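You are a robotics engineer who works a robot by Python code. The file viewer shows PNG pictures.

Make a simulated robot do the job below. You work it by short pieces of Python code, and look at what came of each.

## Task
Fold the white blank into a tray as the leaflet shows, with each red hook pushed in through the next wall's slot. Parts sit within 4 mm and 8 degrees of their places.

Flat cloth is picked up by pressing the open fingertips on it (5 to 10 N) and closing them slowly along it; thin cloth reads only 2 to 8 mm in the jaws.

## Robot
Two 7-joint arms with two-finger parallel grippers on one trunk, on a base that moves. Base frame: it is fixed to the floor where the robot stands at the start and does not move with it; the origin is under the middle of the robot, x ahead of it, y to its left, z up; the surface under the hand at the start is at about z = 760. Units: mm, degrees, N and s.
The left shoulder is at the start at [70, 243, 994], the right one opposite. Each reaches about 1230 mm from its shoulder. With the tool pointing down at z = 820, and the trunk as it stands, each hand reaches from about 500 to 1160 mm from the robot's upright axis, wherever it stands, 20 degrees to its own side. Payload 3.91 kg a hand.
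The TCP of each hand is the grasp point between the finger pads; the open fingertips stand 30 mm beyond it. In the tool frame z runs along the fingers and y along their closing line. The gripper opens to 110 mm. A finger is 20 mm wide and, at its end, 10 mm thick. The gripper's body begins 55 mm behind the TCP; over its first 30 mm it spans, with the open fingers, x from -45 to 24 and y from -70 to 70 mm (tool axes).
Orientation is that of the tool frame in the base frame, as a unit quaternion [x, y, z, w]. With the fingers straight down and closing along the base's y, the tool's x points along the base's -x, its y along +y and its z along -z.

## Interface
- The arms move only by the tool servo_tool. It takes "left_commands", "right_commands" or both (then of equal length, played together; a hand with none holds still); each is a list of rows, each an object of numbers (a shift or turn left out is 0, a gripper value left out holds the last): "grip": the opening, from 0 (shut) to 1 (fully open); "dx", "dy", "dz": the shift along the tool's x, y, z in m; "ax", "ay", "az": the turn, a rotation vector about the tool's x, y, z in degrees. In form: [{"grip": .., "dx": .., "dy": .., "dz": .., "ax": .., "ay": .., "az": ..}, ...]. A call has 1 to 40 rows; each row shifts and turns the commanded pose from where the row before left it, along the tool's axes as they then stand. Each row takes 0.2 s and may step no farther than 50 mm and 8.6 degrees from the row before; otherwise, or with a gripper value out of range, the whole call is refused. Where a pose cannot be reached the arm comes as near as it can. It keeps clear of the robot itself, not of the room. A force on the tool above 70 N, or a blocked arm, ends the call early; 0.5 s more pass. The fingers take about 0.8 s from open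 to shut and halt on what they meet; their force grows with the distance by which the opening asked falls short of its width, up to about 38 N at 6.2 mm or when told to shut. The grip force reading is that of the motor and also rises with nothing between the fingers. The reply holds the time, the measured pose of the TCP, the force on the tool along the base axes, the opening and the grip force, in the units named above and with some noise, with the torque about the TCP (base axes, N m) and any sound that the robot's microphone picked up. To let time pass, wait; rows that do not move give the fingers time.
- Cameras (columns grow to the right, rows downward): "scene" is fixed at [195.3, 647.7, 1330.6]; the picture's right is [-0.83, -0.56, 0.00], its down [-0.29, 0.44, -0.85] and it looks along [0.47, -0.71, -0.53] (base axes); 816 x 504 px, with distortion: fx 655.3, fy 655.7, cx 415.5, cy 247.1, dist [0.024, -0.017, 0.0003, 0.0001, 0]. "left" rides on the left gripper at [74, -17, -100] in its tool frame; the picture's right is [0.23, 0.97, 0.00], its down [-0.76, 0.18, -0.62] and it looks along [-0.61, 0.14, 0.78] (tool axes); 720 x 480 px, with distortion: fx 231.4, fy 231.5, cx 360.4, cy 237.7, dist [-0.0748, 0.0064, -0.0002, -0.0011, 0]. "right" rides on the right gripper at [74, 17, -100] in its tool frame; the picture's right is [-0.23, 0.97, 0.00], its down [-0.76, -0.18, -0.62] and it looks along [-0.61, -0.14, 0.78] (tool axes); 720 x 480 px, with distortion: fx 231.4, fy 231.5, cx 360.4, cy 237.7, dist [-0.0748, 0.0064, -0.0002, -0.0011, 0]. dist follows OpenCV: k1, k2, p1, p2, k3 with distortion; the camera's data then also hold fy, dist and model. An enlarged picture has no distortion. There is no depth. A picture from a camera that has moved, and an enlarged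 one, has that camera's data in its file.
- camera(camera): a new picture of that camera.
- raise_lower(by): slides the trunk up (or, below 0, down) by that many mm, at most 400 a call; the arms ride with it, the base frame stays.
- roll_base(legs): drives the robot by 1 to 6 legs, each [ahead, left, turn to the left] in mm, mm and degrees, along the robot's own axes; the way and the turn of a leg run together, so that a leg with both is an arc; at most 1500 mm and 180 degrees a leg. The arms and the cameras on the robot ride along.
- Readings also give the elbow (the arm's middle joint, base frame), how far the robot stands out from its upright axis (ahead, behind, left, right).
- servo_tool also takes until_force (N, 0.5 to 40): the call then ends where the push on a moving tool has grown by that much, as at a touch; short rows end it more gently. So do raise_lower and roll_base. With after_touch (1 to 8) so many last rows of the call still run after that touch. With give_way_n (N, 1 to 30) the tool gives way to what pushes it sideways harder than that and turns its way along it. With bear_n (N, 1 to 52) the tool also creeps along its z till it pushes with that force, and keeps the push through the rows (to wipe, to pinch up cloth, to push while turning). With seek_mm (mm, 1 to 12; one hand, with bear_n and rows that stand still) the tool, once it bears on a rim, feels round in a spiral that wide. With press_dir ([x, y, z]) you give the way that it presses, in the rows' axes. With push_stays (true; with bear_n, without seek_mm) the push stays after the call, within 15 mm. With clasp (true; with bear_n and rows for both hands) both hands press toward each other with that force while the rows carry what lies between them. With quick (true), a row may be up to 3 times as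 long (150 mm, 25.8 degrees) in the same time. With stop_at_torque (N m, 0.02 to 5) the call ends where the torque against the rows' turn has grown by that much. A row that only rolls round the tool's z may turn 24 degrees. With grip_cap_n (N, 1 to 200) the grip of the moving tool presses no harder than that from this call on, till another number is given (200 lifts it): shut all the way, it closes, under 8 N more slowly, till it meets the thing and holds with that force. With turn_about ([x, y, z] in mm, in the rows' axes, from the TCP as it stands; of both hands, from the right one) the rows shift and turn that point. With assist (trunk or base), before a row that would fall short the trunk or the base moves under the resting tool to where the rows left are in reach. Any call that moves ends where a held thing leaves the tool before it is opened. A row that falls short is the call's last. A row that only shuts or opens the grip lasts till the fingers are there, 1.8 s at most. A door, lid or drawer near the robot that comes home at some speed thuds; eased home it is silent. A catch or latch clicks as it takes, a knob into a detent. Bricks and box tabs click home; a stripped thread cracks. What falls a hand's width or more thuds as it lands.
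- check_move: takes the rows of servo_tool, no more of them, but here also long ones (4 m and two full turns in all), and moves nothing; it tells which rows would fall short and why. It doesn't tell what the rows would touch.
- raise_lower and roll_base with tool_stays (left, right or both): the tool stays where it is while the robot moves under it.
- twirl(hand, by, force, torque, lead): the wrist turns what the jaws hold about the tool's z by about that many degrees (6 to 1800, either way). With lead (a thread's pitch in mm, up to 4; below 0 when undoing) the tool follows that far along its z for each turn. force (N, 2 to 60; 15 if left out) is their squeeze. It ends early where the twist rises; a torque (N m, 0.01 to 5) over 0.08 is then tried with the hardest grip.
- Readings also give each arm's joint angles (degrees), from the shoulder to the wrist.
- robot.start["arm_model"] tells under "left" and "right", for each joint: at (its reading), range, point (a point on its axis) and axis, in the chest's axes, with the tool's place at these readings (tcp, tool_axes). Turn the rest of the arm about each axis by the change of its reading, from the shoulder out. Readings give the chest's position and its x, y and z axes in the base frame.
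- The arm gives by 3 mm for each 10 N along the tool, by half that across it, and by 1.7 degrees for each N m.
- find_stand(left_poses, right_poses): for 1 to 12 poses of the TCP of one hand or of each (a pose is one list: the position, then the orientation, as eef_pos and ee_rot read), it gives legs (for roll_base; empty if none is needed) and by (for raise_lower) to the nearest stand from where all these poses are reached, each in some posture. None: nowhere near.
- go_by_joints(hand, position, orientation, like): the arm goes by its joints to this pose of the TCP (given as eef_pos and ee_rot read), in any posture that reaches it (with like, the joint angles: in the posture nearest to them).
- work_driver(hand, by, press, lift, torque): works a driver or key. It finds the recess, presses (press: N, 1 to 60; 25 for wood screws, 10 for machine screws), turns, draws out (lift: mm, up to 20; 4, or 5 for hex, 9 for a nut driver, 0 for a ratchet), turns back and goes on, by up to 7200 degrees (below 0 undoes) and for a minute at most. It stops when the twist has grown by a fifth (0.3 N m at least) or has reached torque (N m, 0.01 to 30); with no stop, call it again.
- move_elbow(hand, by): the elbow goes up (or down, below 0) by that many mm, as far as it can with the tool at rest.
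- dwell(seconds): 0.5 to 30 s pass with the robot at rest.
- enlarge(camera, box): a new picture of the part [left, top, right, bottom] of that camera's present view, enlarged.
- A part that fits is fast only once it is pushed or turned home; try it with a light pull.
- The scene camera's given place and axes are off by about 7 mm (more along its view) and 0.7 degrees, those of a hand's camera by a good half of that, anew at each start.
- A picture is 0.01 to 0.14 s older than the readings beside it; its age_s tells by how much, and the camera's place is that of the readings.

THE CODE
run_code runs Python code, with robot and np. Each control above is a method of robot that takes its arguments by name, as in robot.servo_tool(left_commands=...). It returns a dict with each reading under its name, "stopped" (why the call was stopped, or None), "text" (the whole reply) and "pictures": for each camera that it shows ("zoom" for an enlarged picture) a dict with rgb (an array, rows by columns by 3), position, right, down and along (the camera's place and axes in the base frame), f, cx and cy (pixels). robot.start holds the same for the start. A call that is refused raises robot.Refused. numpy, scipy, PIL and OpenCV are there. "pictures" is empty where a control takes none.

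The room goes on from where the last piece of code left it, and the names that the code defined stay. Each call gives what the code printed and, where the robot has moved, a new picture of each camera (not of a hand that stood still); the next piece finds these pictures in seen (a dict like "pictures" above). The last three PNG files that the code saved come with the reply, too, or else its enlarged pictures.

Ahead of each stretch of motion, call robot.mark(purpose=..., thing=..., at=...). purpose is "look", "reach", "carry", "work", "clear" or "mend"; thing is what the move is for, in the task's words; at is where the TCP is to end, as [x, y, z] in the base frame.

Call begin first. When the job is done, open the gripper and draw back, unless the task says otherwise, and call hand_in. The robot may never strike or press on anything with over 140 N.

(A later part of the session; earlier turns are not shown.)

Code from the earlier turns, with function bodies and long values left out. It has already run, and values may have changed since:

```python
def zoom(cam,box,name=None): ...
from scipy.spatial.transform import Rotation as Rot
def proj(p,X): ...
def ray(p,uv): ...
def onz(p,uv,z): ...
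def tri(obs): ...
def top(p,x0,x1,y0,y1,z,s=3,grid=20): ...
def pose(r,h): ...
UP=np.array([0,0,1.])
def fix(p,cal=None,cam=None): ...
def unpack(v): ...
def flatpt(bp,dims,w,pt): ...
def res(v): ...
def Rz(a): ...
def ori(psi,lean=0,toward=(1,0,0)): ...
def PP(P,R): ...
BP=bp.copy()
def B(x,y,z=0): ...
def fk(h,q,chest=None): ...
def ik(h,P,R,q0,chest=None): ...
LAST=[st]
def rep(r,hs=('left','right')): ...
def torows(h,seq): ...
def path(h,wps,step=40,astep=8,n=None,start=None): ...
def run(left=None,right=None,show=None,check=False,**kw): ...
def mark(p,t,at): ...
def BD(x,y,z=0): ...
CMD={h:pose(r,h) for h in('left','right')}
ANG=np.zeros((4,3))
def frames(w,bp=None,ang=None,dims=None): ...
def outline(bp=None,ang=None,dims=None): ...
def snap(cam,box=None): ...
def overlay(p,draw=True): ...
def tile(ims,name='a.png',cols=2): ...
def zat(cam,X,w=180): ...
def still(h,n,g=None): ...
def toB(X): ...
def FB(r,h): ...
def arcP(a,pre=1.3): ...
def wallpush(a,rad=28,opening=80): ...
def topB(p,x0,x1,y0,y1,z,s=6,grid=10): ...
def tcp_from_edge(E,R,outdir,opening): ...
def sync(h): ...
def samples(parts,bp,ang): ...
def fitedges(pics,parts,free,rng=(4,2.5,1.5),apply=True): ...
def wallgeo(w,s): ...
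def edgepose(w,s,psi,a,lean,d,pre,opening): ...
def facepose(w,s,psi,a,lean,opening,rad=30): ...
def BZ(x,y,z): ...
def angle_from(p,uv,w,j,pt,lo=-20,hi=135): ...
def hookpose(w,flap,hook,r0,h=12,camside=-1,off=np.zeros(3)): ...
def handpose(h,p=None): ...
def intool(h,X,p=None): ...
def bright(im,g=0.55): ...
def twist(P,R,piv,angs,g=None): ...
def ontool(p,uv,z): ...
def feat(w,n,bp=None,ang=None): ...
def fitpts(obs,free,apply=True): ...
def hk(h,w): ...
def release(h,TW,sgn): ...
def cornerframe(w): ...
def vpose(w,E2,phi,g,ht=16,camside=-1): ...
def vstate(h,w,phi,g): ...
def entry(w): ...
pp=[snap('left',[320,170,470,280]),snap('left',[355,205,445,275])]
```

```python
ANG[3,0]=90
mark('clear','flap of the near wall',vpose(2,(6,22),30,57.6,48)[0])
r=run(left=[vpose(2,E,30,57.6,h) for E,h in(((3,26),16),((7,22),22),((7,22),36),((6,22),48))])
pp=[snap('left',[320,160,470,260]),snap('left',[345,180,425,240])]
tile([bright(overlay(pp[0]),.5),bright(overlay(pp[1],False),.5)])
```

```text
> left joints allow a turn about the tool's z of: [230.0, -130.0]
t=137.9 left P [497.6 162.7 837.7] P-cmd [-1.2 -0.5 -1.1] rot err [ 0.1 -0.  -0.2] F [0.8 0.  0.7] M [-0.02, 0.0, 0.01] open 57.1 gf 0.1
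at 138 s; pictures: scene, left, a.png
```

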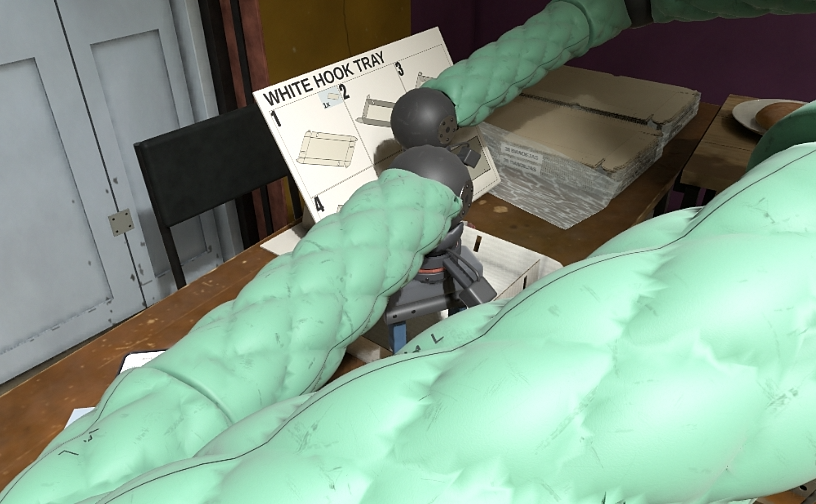

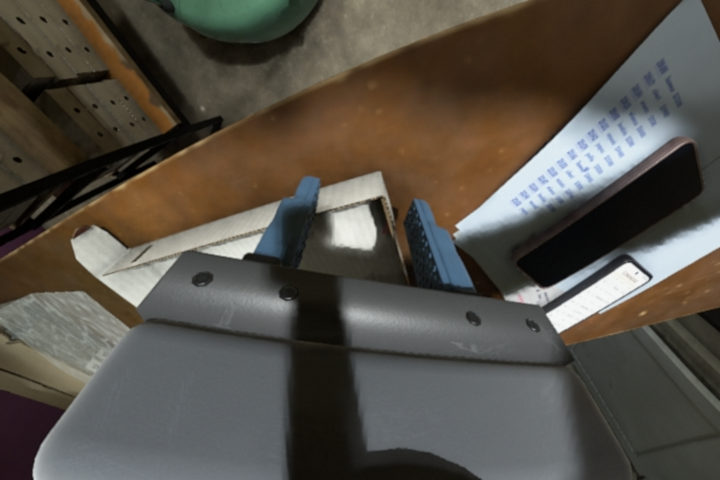

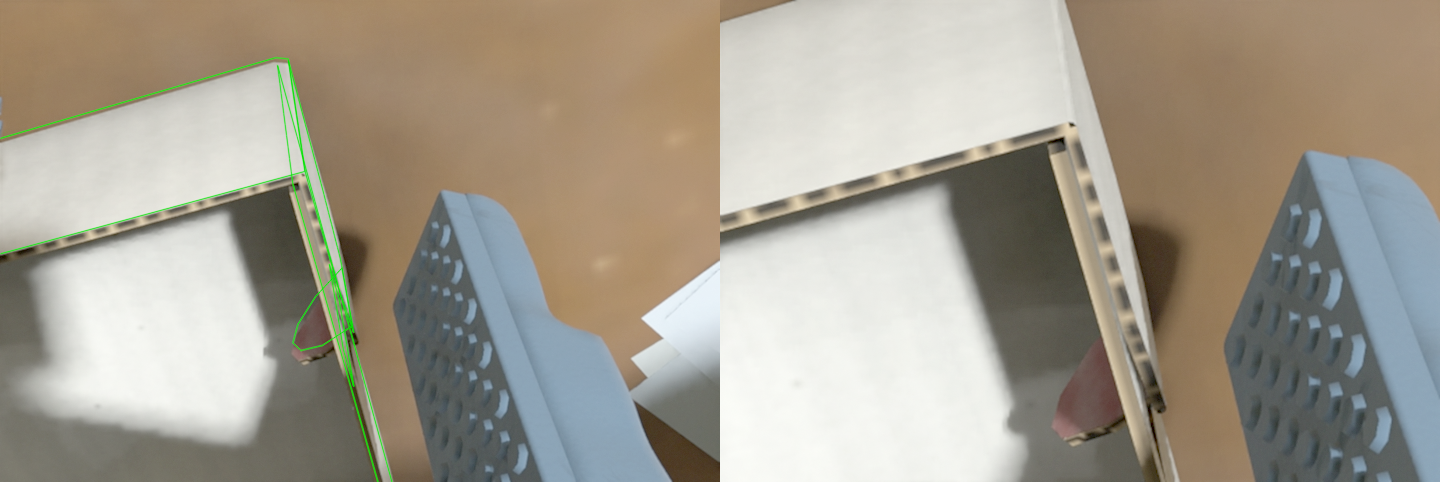

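```python
def cpose(w,s_,m_,ht,g=None,camside=-1):
    O,s,m=cornerframe(w); x=camside*m; z=-UP; R=Rot.from_matrix(np.stack([x,np.cross(z,x),z],1))
    return O+s*s_+m*m_+UP*(ht+30),R,g
CMD['left']=(CMD['left'][0]+[-1.2,0,0],CMD['left'][1]); BP[0]+=0.5
ANG[2]=[89.5,89,54]
mark('reach','red hook of the near wall',cpose(2,-2.1,61,14)[0])
r=run(left=path('left',[cpose(2,-2.1,62,49,12)],step=16))
pp=[snap('left',[290,100,440,200]),snap('left',[300,170,450,270])]
tile([bright(overlay(p),.5) for p in pp])
def cstate(h,w):
    O,s,m=cornerframe(w);P=handpose(h)[0]-O;v=np.array([P@s,P@m,P[2]-30]);print('s,m,tip',v);return v
cstate('left',2)
```

```text
> left joints allow a turn about the tool's z of: [250.0, -110.0]
t=139.5 left P [563.4 168.3 840.9] P-cmd [ 0.2 -1.5  1.1] rot err [-0.2 -0.3 -0.2] F [0.  0.3 0.1] M [0.02, -0.02, 0.01] open 35.0 gf 0.2
s,m,tip [-4.  62.3 49.7]
at 140 s; pictures: scene, left, a.png
```

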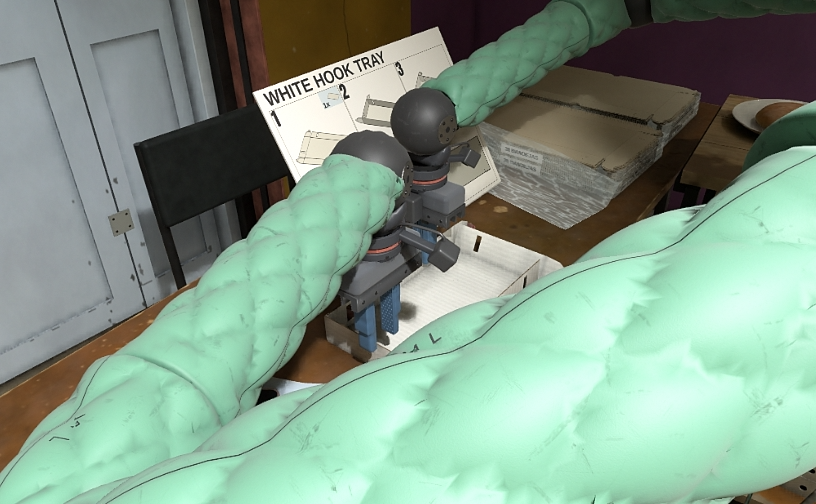

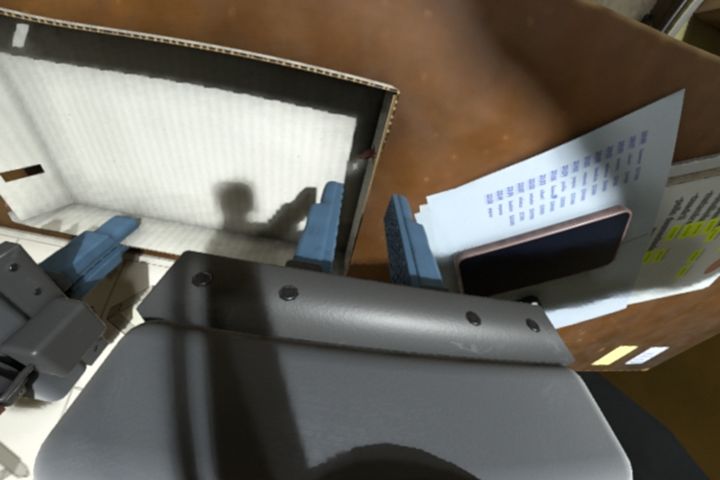

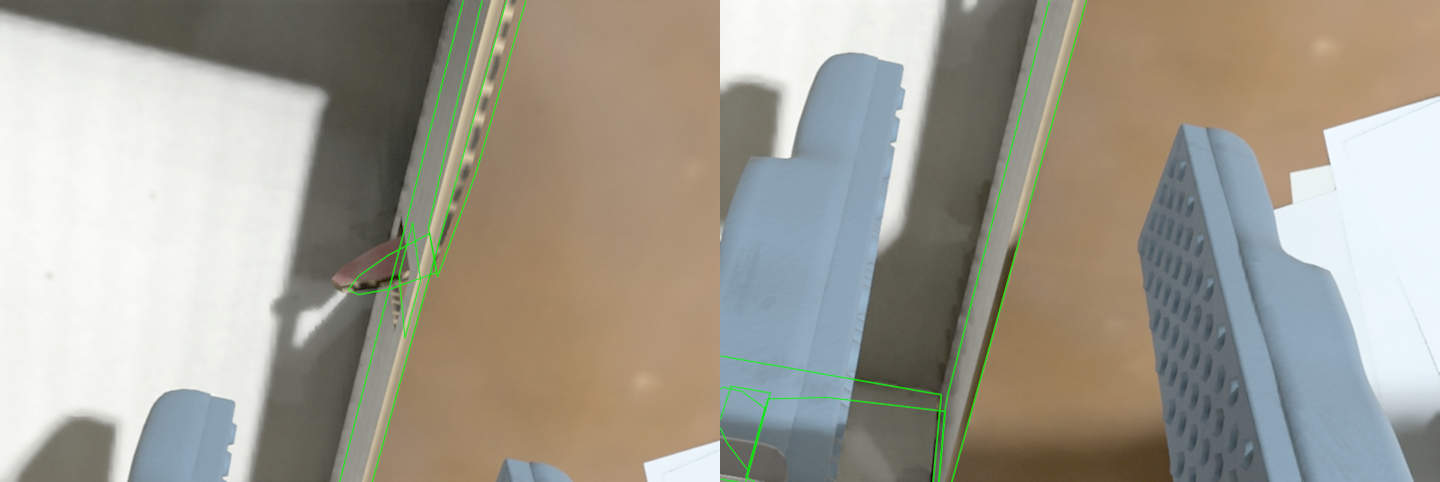

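```python
r=run(left=[cpose(2,-2.1,m,h,g) for m,h,g in((62,42,11),(62,30,11),(61,19,11),(59,14,11),(56,14,11),(56,14,11))]);cstate('left',2)
i0=bright(overlay(snap('left',[320,140,410,200]),False),.5)
mark('work','red hook of the near wall',cpose(2,-2.1,49,14)[0])
r=run(left=[cpose(2,-2.1,m,14) for m in(54,52.5,51,51,51,51)],show=['left','right']);cstate('left',2)
pp=[snap('left',[320,140,410,200])]
tile([i0,bright(overlay(pp[0],False),.5)])
```

```text
> left joints allow a turn about the tool's z of: [250.0, -120.0]
t=142.1 left P [557.3 169.7 804.4] P-cmd [ 0.1 -0.6 -0.4] rot err [-0.3 -0.1 -0.1] F [-0.2  0.2  0.7] M [-0.02, 0.05, -0.04] open 11.4 gf 0.1
s,m,tip [-3.1 55.3 14.3]
  > left joints allow a turn about the tool's z of: [250.0, -120.0]
t=143.4 left P [554.8 170.9 803.8] P-cmd [ 2.6  0.2 -1. ] rot err [-0.5 -0.2 -0.1] F [ 1.8 -1.6  0.4] M [-0.02, -0.01, 0.01] open 11.7 gf 0.8
t=143.4 right P [635.9 -42.7 808.5] P-cmd [-0.5  4.9 -0.3] rot err [0.  0.  0.3] F [-2.3  1.5  1.7] M [0.02, 0.09, 0.21] open 0.0 gf 36.9
s,m,tip [-2.7 52.5 14.4]
at 143 s; pictures: scene, left, a.png
```

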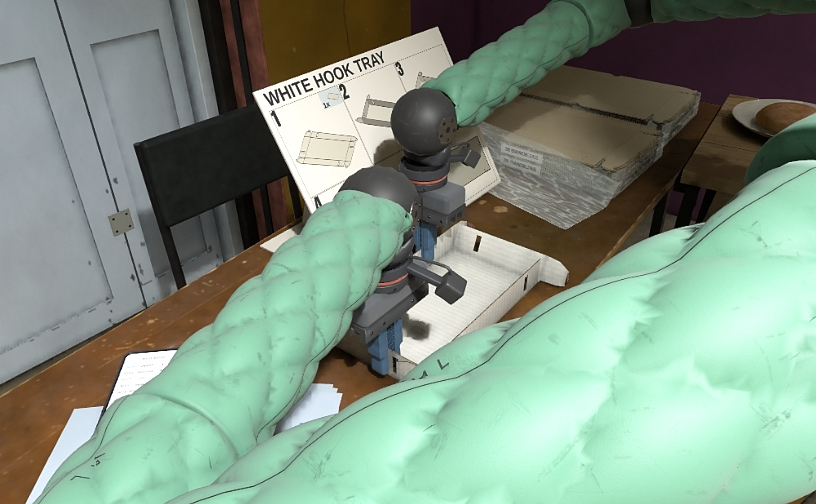

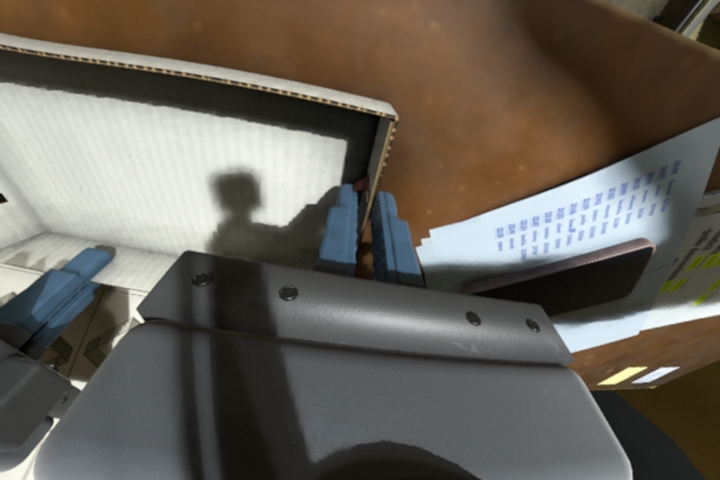

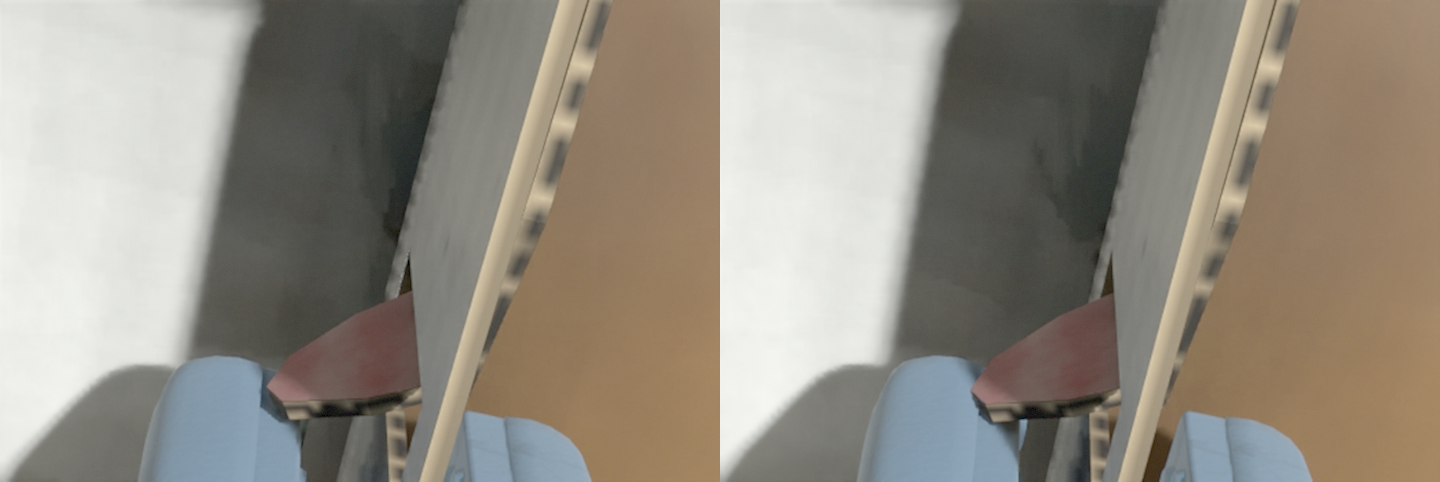

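```python
r=run(left=[cpose(2,s_,m,14) for s_,m in((-3.3,50.7),(-4.6,50.3),(-4.6,50.3),(-4.6,50.3),(-4.6,50.3))],show=['left','right']);cstate('left',2)
p2=snap('left',[320,140,410,200])
tile([bright(overlay(pp[0],False),.5),bright(overlay(p2,False),.5)])
```

```text
> left joints allow a turn about the tool's z of: [250.0, -120.0]
t=144.5 left P [552.7 167.7 805.5] P-cmd [ 1.4 -0.6  0.7] rot err [-0.4 -0.2 -0.1] F [ 1.4  0.9 -1. ] M [0.04, -0.04, 0.02] open 11.3 gf 0.1
t=144.5 right P [635.4 -45.  807.8] P-cmd [-1.   2.6 -1. ] rot err [0.  0.  0.5] F [-1.7 -1.4  1.8] M [0.06, 0.09, 0.33] open 0.0 gf 37.2
s,m,tip [-4.6 50.6 13.8]
at 145 s; pictures: scene, a.png
```

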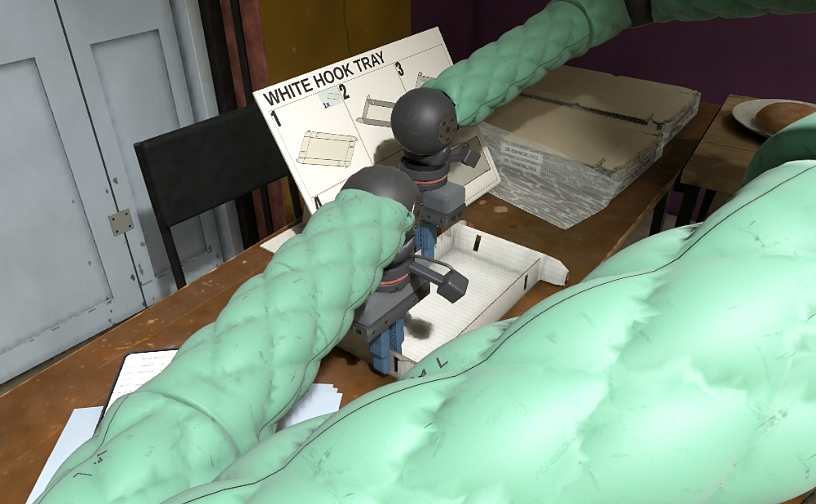

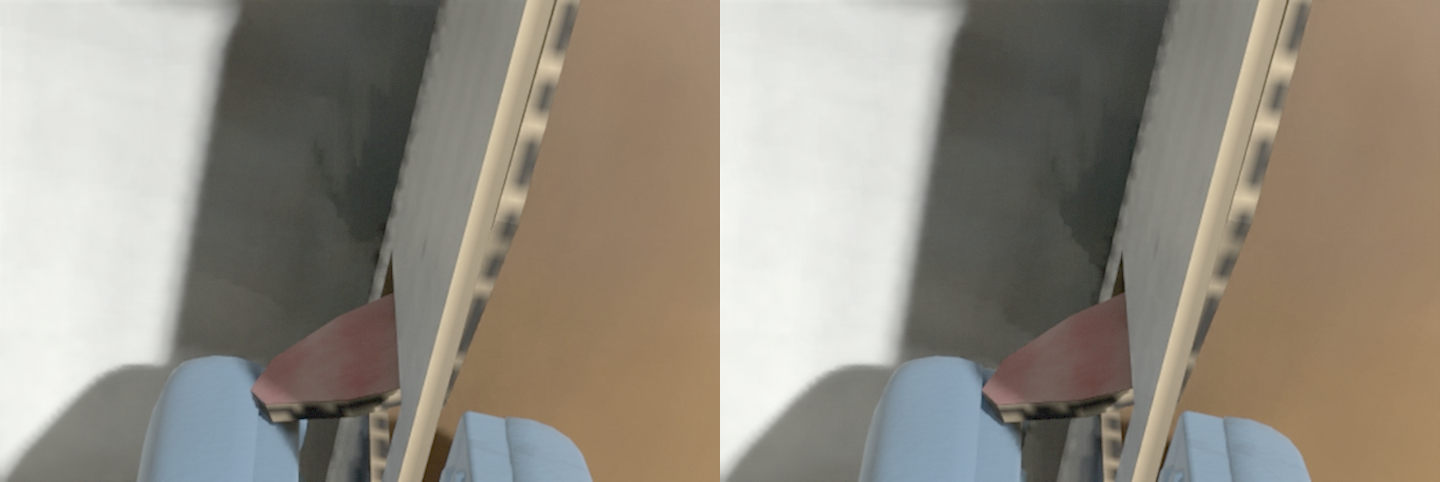

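```python
mark('reach','left wall of the tray',cpose(2,-2.6,68,14)[0])
r=run(left=[cpose(2,s_,m,14,g) for s_,m,g in((-3,56,None),(-2.6,64,None),(-2.6,68,None),(-2.6,68,0),(-2.6,68,0))],grip_cap_n=200,show=['left','right'])
CMD['right']=(handpose('right')[0],CMD['right'][1]);P,R=CMD['right']
BP[:]=[566,28,761.3,-4.7];ANG[1]=[64,0,62]
PH,GG=55,42
for cs in(-1,1):
    q=vpose(1,(22,-30),PH,GG,48,cs); x=q[1].apply([1,0,0]); print(cs,'psi',np.degrees(np.arctan2(-x[1],-x[0])))
seq=[(P,R,20)]+path('right',[(P+UP*34+BD(-3,-3),R),vpose(1,(23,-28),PH,GG,49),vpose(1,(22,-32),PH,GG,18)],step=25,astep=8.4)
run(right=seq+[vpose(1,E,PH,GG) for E in((20,-10),(14,28))]+[vpose(1,(0,39),88,GG)],check=True)
```

```text
> left joints allow a turn about the tool's z of: [250.0, -110.0]
t=146.1 left P [571.2 168.6 804. ] P-cmd [ 2.1 -0.2 -0.8] rot err [-0.  -0.5  0.1] F [-0.4  1.6  0.1] M [0.09, -0.01, 0.13] open 0.5 gf 37.7
t=146.1 right P [635.6 -45.2 807.8] P-cmd [-0.8  2.4 -1. ] rot err [-0.2  0.   0.1] F [-0.9 -2.   1.8] M [0.03, 0.03, 0.09] open 0.0 gf 37.1
-1 psi 30.300000000000004
1 psi -149.7
every row is in reach
at 146 s; pictures: scene, left
```

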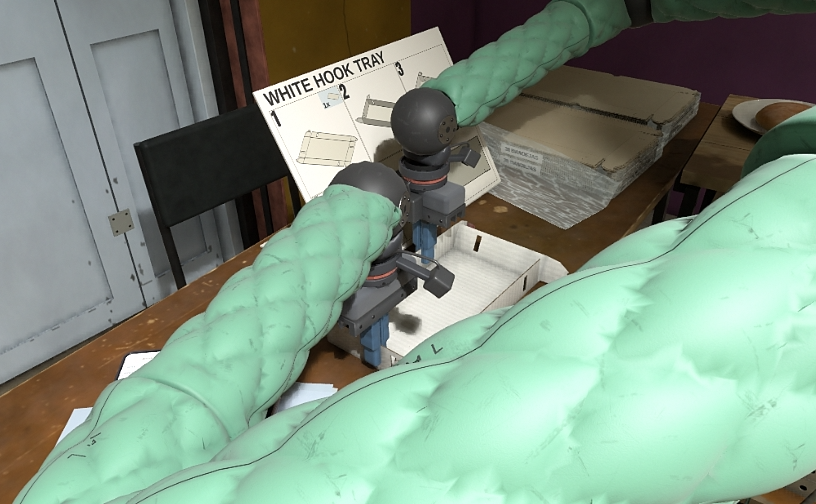

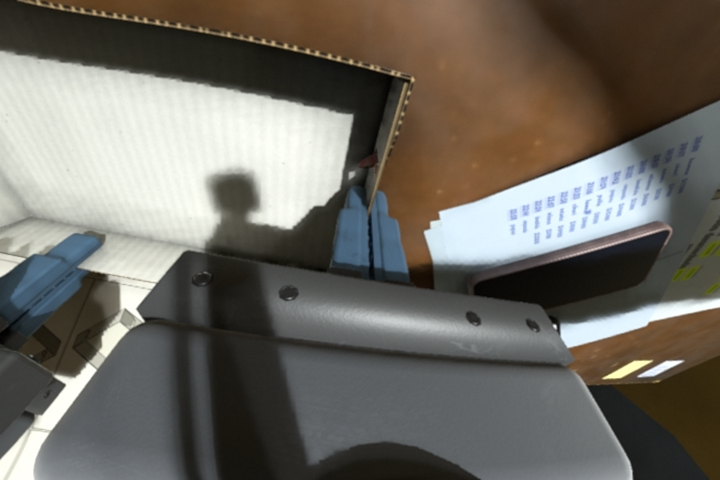

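```python
PH,GG=45,43
mark('reach','flap of the right wall',vpose(1,(22,-32),PH,GG,18)[0])
seq=[(P,R,20)]+path('right',[(P+UP*34+BD(-3,-3),R),vpose(1,(23,-28),PH,GG,49),vpose(1,(22,-32),PH,GG,16)],step=25,astep=8.4)
r=run(right=seq)
mark('work','flap of the right wall',vpose(1,(-1,38),88,39.5,14)[0])
r=run(right=[vpose(1,E,PH,GG,14) for E in((21.5,-24),(21,-14),(20.5,-3),(20,8),(20,17),(20.5,23),(21,27))],show=['left','right'])
vstate('right',1,PH,GG)
ANG[1]=[88,53,62]
pp=[snap('right',[270,150,480,290]),snap('right',[320,180,425,250])]
tile([bright(overlay(pp[0]),.5),bright(overlay(pp[1],False),.5),overlay(snap('scene',[490,235,590,300]))])
```

```text
> right joints allow a turn about the tool's z of: [130.0, -230.0]
t=150.2 right P [ 456.8 -161.5  806.7] P-cmd [-1.3 -2.6 -0.6] rot err [-0.2 -0.2  0.2] F [-0.1 -0.3  0.1] M [0.0, 0.01, 0.02] open 43.6 gf 0.0
  > right joints allow a turn about the tool's z of: [140.0, -240.0]
t=152.4 left P [568.7 166.2 804.6] P-cmd [-0.4 -2.6 -0.2] rot err [-0.1 -0.5 -0.1] F [0.1 0.8 0.8] M [0.05, 0.01, -0.03] open 0.5 gf 37.8
t=152.4 right P [ 461.  -100.3  807.2] P-cmd [-3.  -0.1  1.9] rot err [-0.2 -0.2  0.2] F [-0.1  0.5 -0.6] M [-0.03, 0.0, 0.01] open 43.6 gf 0.0
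E1 [-8.4 -5.4] E2 [22. 25.] tip h 14.2
at 152 s; pictures: scene, right, a.png
```

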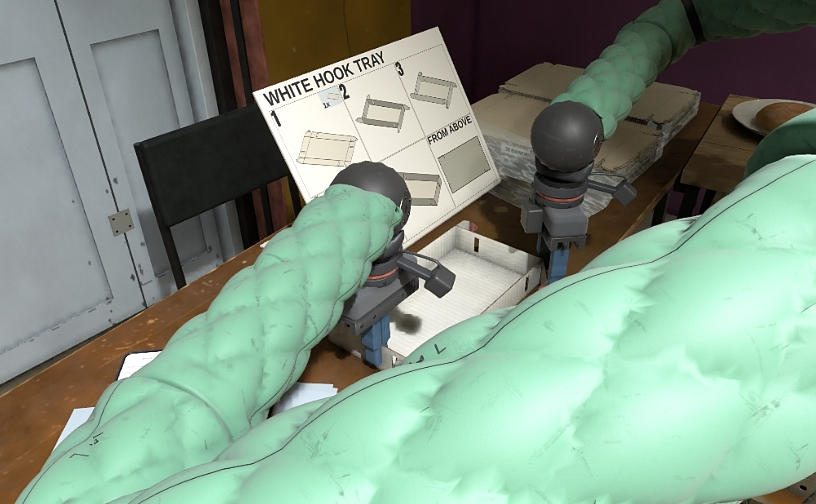

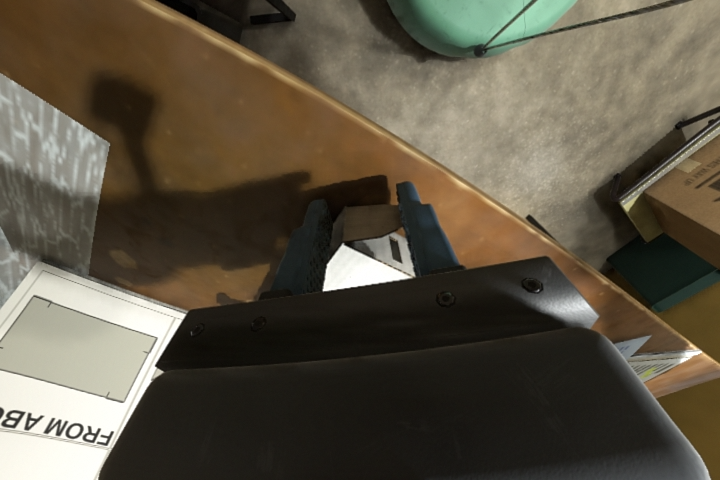

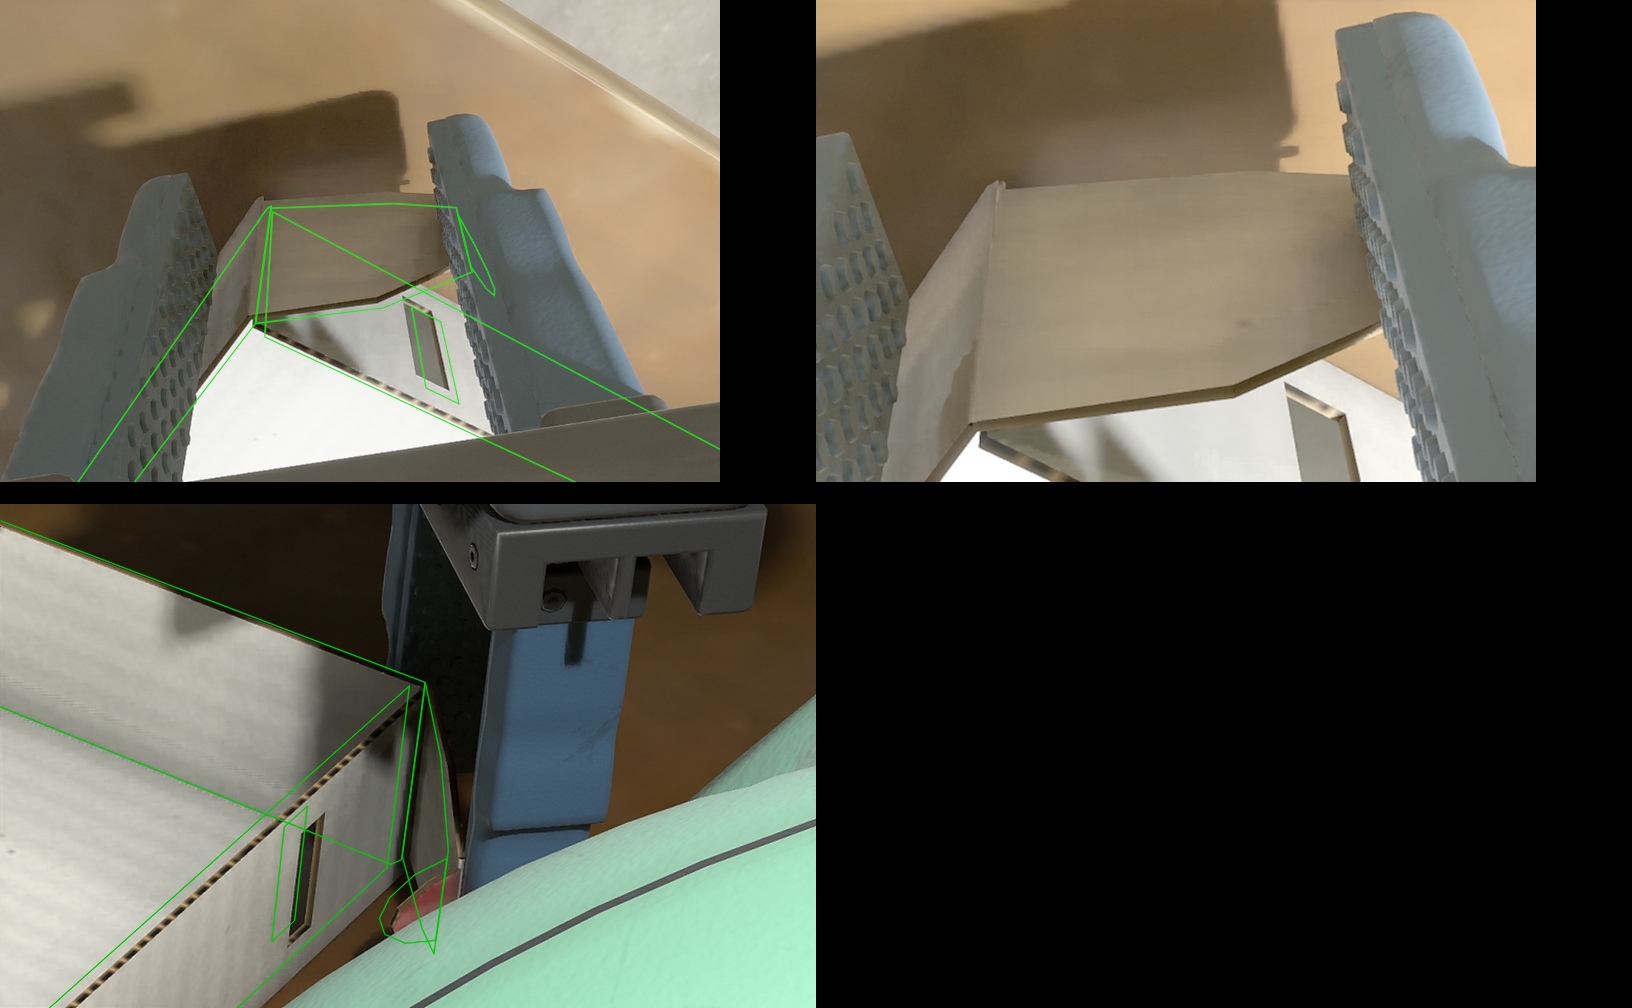

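```python
fitpts([(pp[0],1,dict(ft=(251,319),fr=(264,201),sh=(376,299),sl=(391,192))),(pp[0],2,dict(si_n=(402,296),si_f=(432,313),so_f=(449,390),so_n=(417,374),corner=(256,327)))],['x','y','z','yaw',(1,0),(1,1)])
def pinchstate(h,w):
    f=frames(w);p=snap(h);print('flap hinge',intool(h,f['Of']+f['u']*22,p),'elbow',intool(h,f['Oh']+f['u']*20,p),'half opening',LAST[0][h+'_opening']/2)
pinchstate('right',1);vstate('right',1,PH,43.6)
```

```text
rms 0.36 BP [565.1  26.6 759.5  -4.4] ANG [[90.0, 0.0, 64.0], [90.0, 52.0, 62.0], [90.0, 89.0, 54.0], [90.0, 88.0, 49.0]]
flap hinge [ -6.5 -13.1  24.1] elbow [-11.   24.6  25.8] half opening 21.8
E1 [-8.6 -3.6] E2 [22.3 27.3] tip h 16.0
at 152 s; pictures: none, as the robot has not moved
```

```python
def nudge(h,d,n=2,g=None,**kw):
    P,R=CMD[h]; return run(**{h:[(P+R.apply(np.array(d,float)*(i+1)/n),R,g) for i in range(n)]},**kw)
r=nudge('right',[0,4.2,0])
vstate('right',1,PH,43.6);pinchstate('right',1)
pp=[snap('right',[270,150,480,290]),snap('right',[320,180,425,250]),snap('scene',[510,250,580,295])]
tile([bright(overlay(pp[0]),.5),bright(overlay(pp[1],False),.5),bright(overlay(pp[2],False),.6)])
```

```text
> right joints allow a turn about the tool's z of: [140.0, -240.0]
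t=153.2 right P [457.7 -97.2 805.3] P-cmd [-3.6 -0.2  0. ] rot err [-0.2 -0.2  0.2] F [-0.2 -1.4  0. ] M [-0.01, -0.04, 0.05] open 43.6 gf 0.5
E1 [-5.1 -0.5] E2 [25.8 30.3] tip h 15.9
flap hinge [ -6.8 -17.8  24. ] elbow [-11.3  20.   25.7] half opening 21.8
at 153 s; pictures: scene, right, a.png
```

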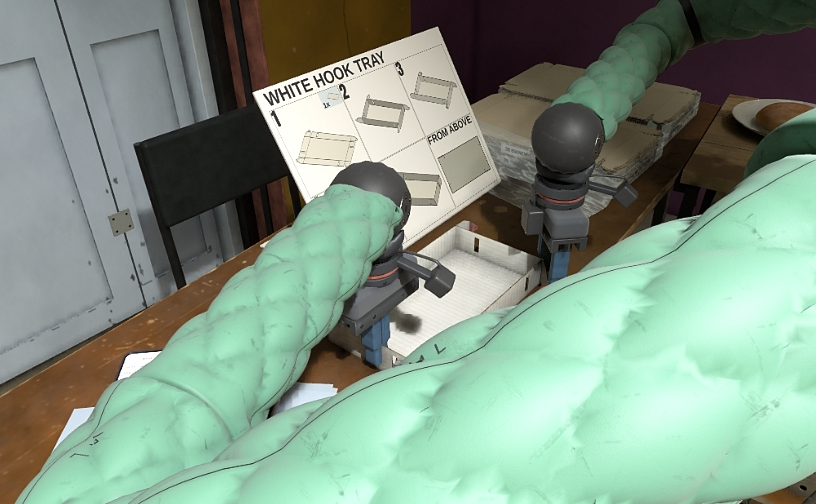

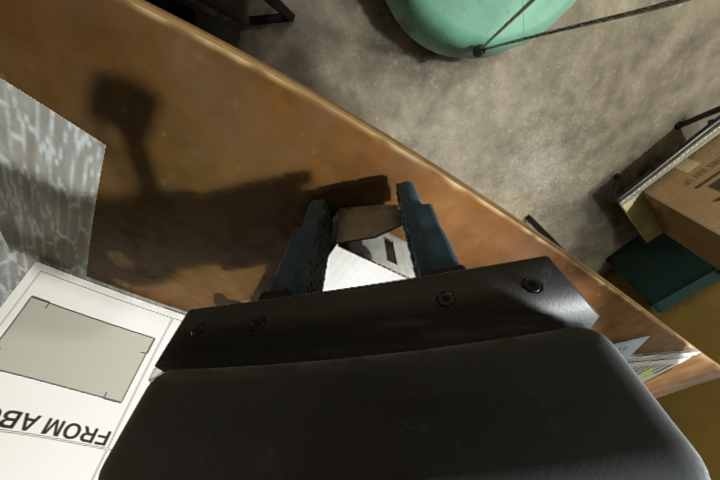

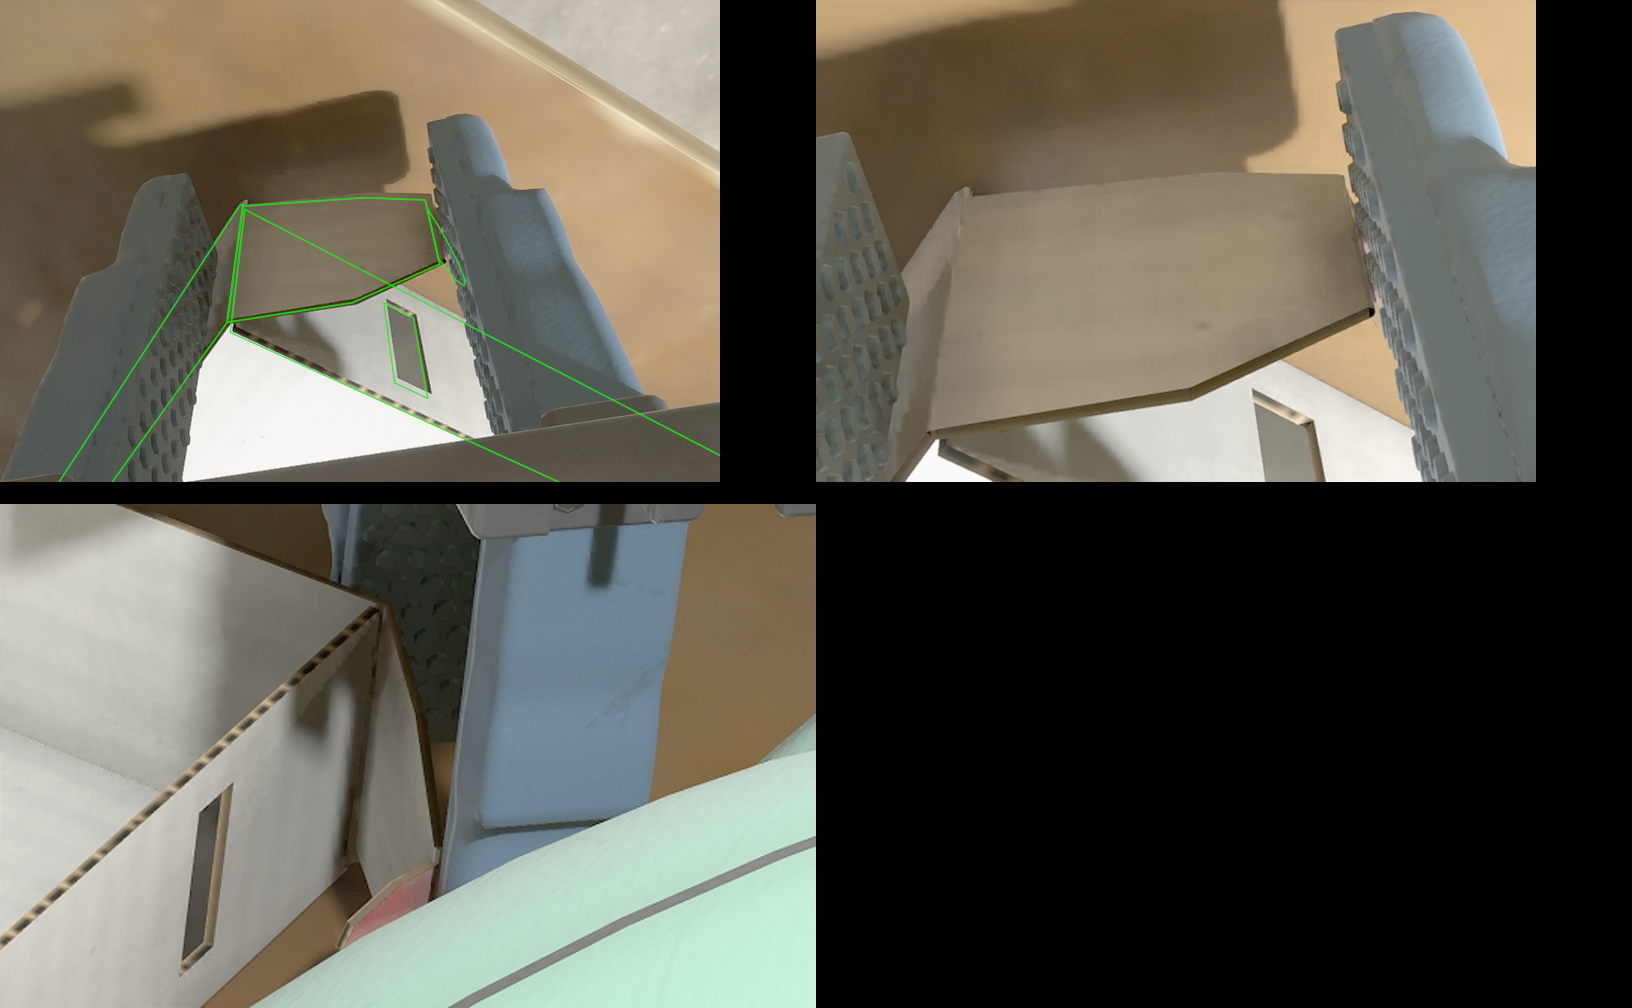

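```python
def elbow(p,hl,hh,ft=None):
    best=min((np.linalg.norm((ontool(p,hl,30+t-7.7)-ontool(p,hh,30+t-30.5))[:2]),t) for t in np.arange(8,24,.25))
    for t in (15.5,best[1]): print('tip h',t,ontool(p,hl,30+t-7.7),ontool(p,hh,30+t-30.5),ontool(p,ft,30+t-41.6) if ft else '')
elbow(pp[1],(525,178),(555,313),(116,434))
r=nudge('right',[1.2,1.1,0],1)
vstate('right',1,PH,43.6)
pp=[snap('right',[320,180,425,250]),snap('scene',[510,250,580,295])]
tile([bright(overlay(pp[0],False),.5),bright(overlay(pp[1],False),.6)])
```

```text
tip h 15.5 [-10.   21.2  37.8] [-10.3  20.8  15. ] [ -6.3 -17.3   3.9]
tip h 13.0 [-8.5 21.  35.3] [-8.5 20.7 12.5] [ -4.3 -16.5   1.4]
  > right joints allow a turn about the tool's z of: [140.0, -240.0]
t=153.8 right P [457.4 -97.2 805.3] P-cmd [-2.2 -0.3  0. ] rot err [-0.2 -0.2  0.2] F [-0.6 -0.3 -0.5] M [0.02, 0.01, -0.03] open 43.1 gf 0.6
E1 [-3.1 -0.3] E2 [27.7 30.5] tip h 15.4
at 154 s; pictures: scene, a.png
```

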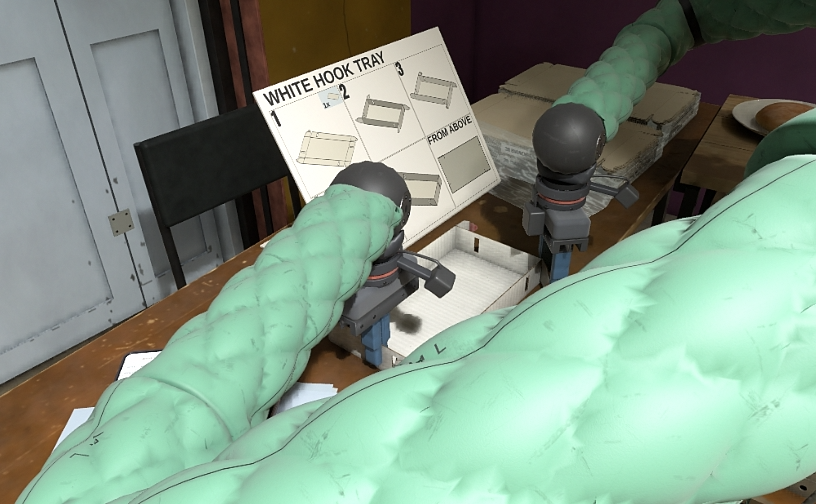

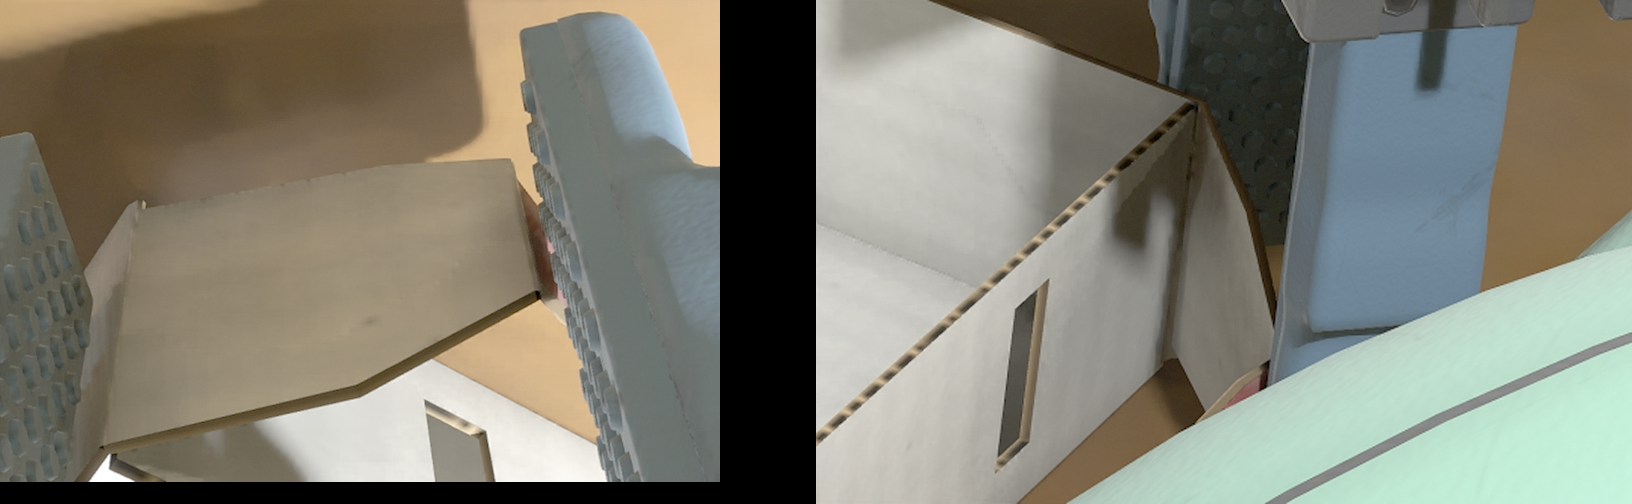

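```python
elbow(pp[0],(511,160),(537,296),(104,447))
r=run(right=still('right',2,36),grip_cap_n=3,show=['left','right'])
pp=[snap('right',[320,180,425,250]),snap('scene',[510,250,580,295])]
tile([bright(overlay(pp[0],False),.5),bright(overlay(pp[1],False),.6)])
```

```text
tip h 15.5 [-7.7 20.1 37.8] [-8.2 19.5 15. ] [ -7.4 -18.7   3.9]
tip h 11.5 [-5.3 19.9 33.8] [-5.3 19.3 11. ] [ -4.3 -17.4  -0.1]
  > right joints allow a turn about the tool's z of: [140.0, -240.0]
t=154.5 left P [568.7 166.3 804.6] P-cmd [-0.4 -2.5 -0.2] rot err [-0.  -0.5 -0.1] F [0.4 1.  0.6] M [0.04, -0.02, 0.01] open 0.5 gf 37.4
t=154.5 right P [457.4 -97.6 805.2] P-cmd [-2.2 -0.7 -0.1] rot err [-0.1 -0.   0. ] F [-0.4 -1.8  0.6] M [-0.06, 0.04, -0.03] open 40.4 gf 4.2
at 155 s; pictures: scene, a.png
```

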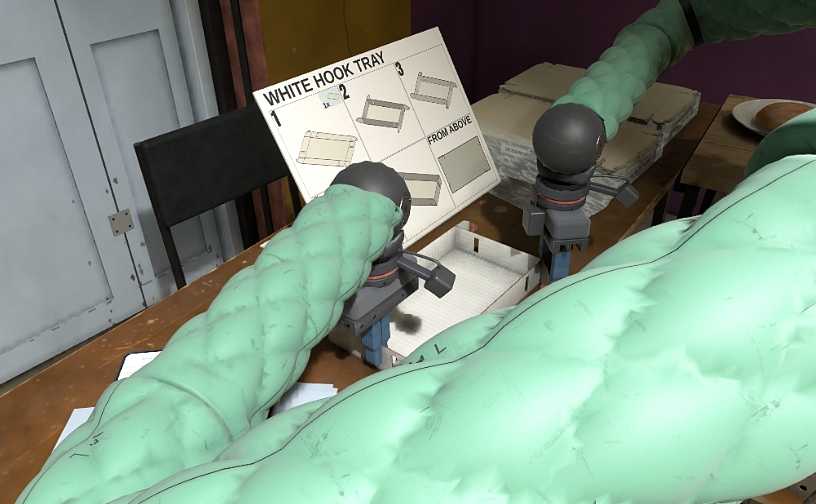

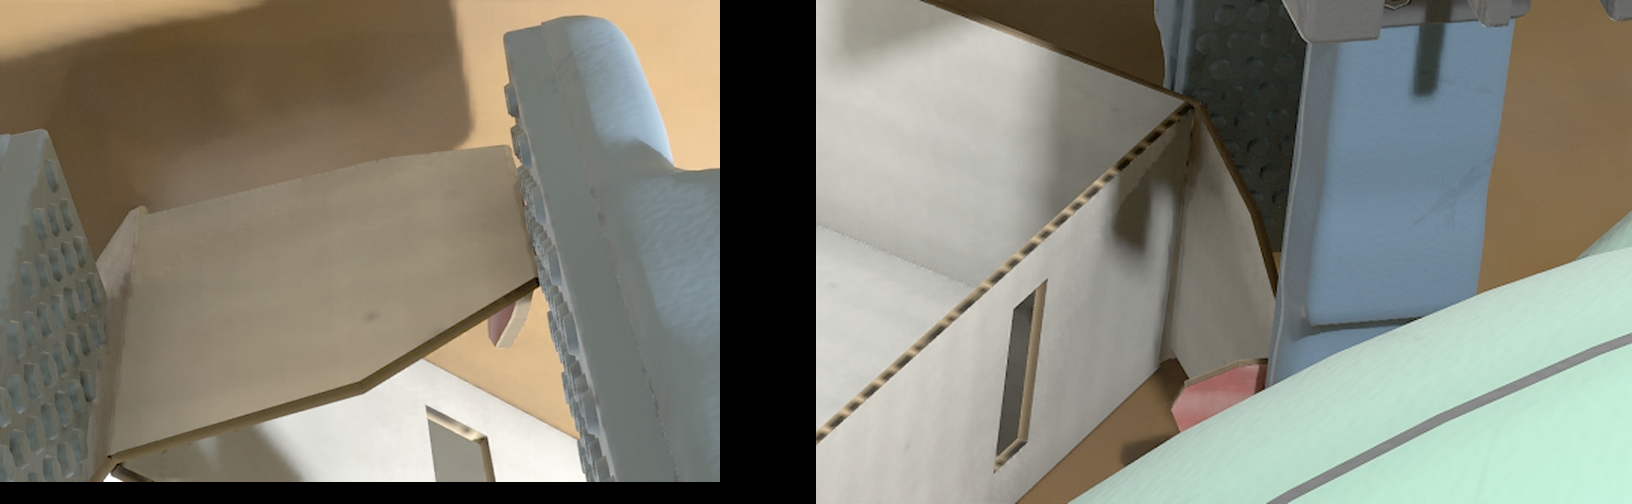

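```python
elbow(pp[0],(509,147),(536,284),(111,460))
def hookang(p,hh,ft,tipt,t=14.5):
    a=ontool(p,hh,30+t-30.5);b=ontool(p,ft,30+t-41.6);c=ontool(p,tipt,30+t-21.5)
    u=(a-b)[:2];v=(c-a)[:2];print('elbow',a,'hinge',b,'tip',c,'len',np.linalg.norm(u).round(1),np.linalg.norm(v).round(1),'hook angle',np.degrees(np.arccos(u@v/np.linalg.norm(u)/np.linalg.norm(v))).round(0))
hookang(pp[0],(536,284),(111,460),(503,346))
```

```text
tip h 15.5 [-6.2 20.1 37.8] [-6.9 19.6 15. ] [ -8.9 -18.5   3.9]
tip h 10.0 [-3.  19.9 32.3] [-3.1 19.3  9.5] [ -4.6 -16.7  -1.6]
elbow [-6.2 19.5 14. ] hinge [ -8.1 -18.2   2.9] tip [-18.9  16.   23. ] len 37.8 13.2 hook angle 108.0
at 155 s; pictures: none, as the robot has not moved
```

```python
r=robot.dwell(seconds=0.6);rep(r,['right'])
pp=[snap('right',[320,180,425,250]),snap('right',[370,190,430,240]),snap('scene',[510,250,580,295])]
tile([bright(overlay(pp[0],False),.5),bright(overlay(pp[1],False),.5)])
```

```text
t=155.2 right P [457.5 -97.6 805.2] P-cmd [-2.1 -0.7 -0.1] rot err [-0.1 -0.   0. ] F [-0.9 -1.2 -0.1] M [0.0, 0.03, -0.02] open 40.4 gf 4.1
at 155 s; pictures: scene, a.png
```

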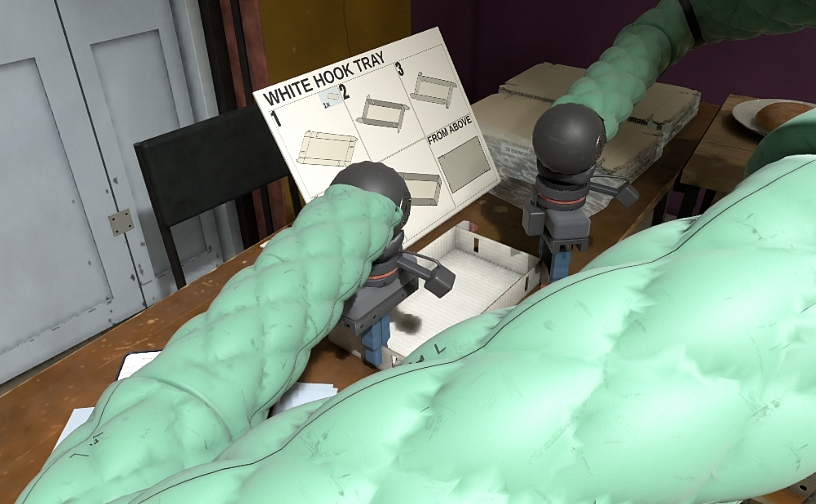

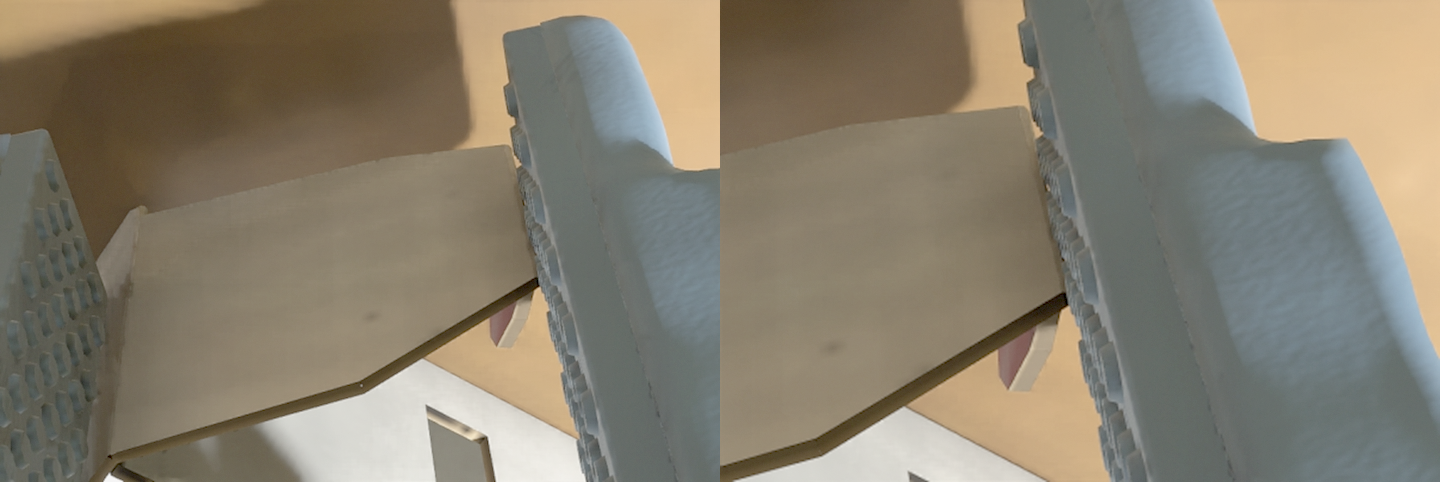

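```python
r=run(right=still('right',3,36),grip_cap_n=1)
pp=[snap('right',[320,180,425,250]),snap('right',[370,190,430,240])]
tile([bright(overlay(pp[0],False),.5),bright(overlay(pp[1],False),.5)])
```

```text
> right joints allow a turn about the tool's z of: [140.0, -240.0]
t=155.9 right P [457.4 -97.6 805.2] P-cmd [-2.2 -0.7 -0.1] rot err [-0.1 -0.   0. ] F [ 0.1 -1.2 -0.4] M [-0.05, 0.0, -0.05] open 40.4 gf 4.1
at 156 s; pictures: scene, a.png
```

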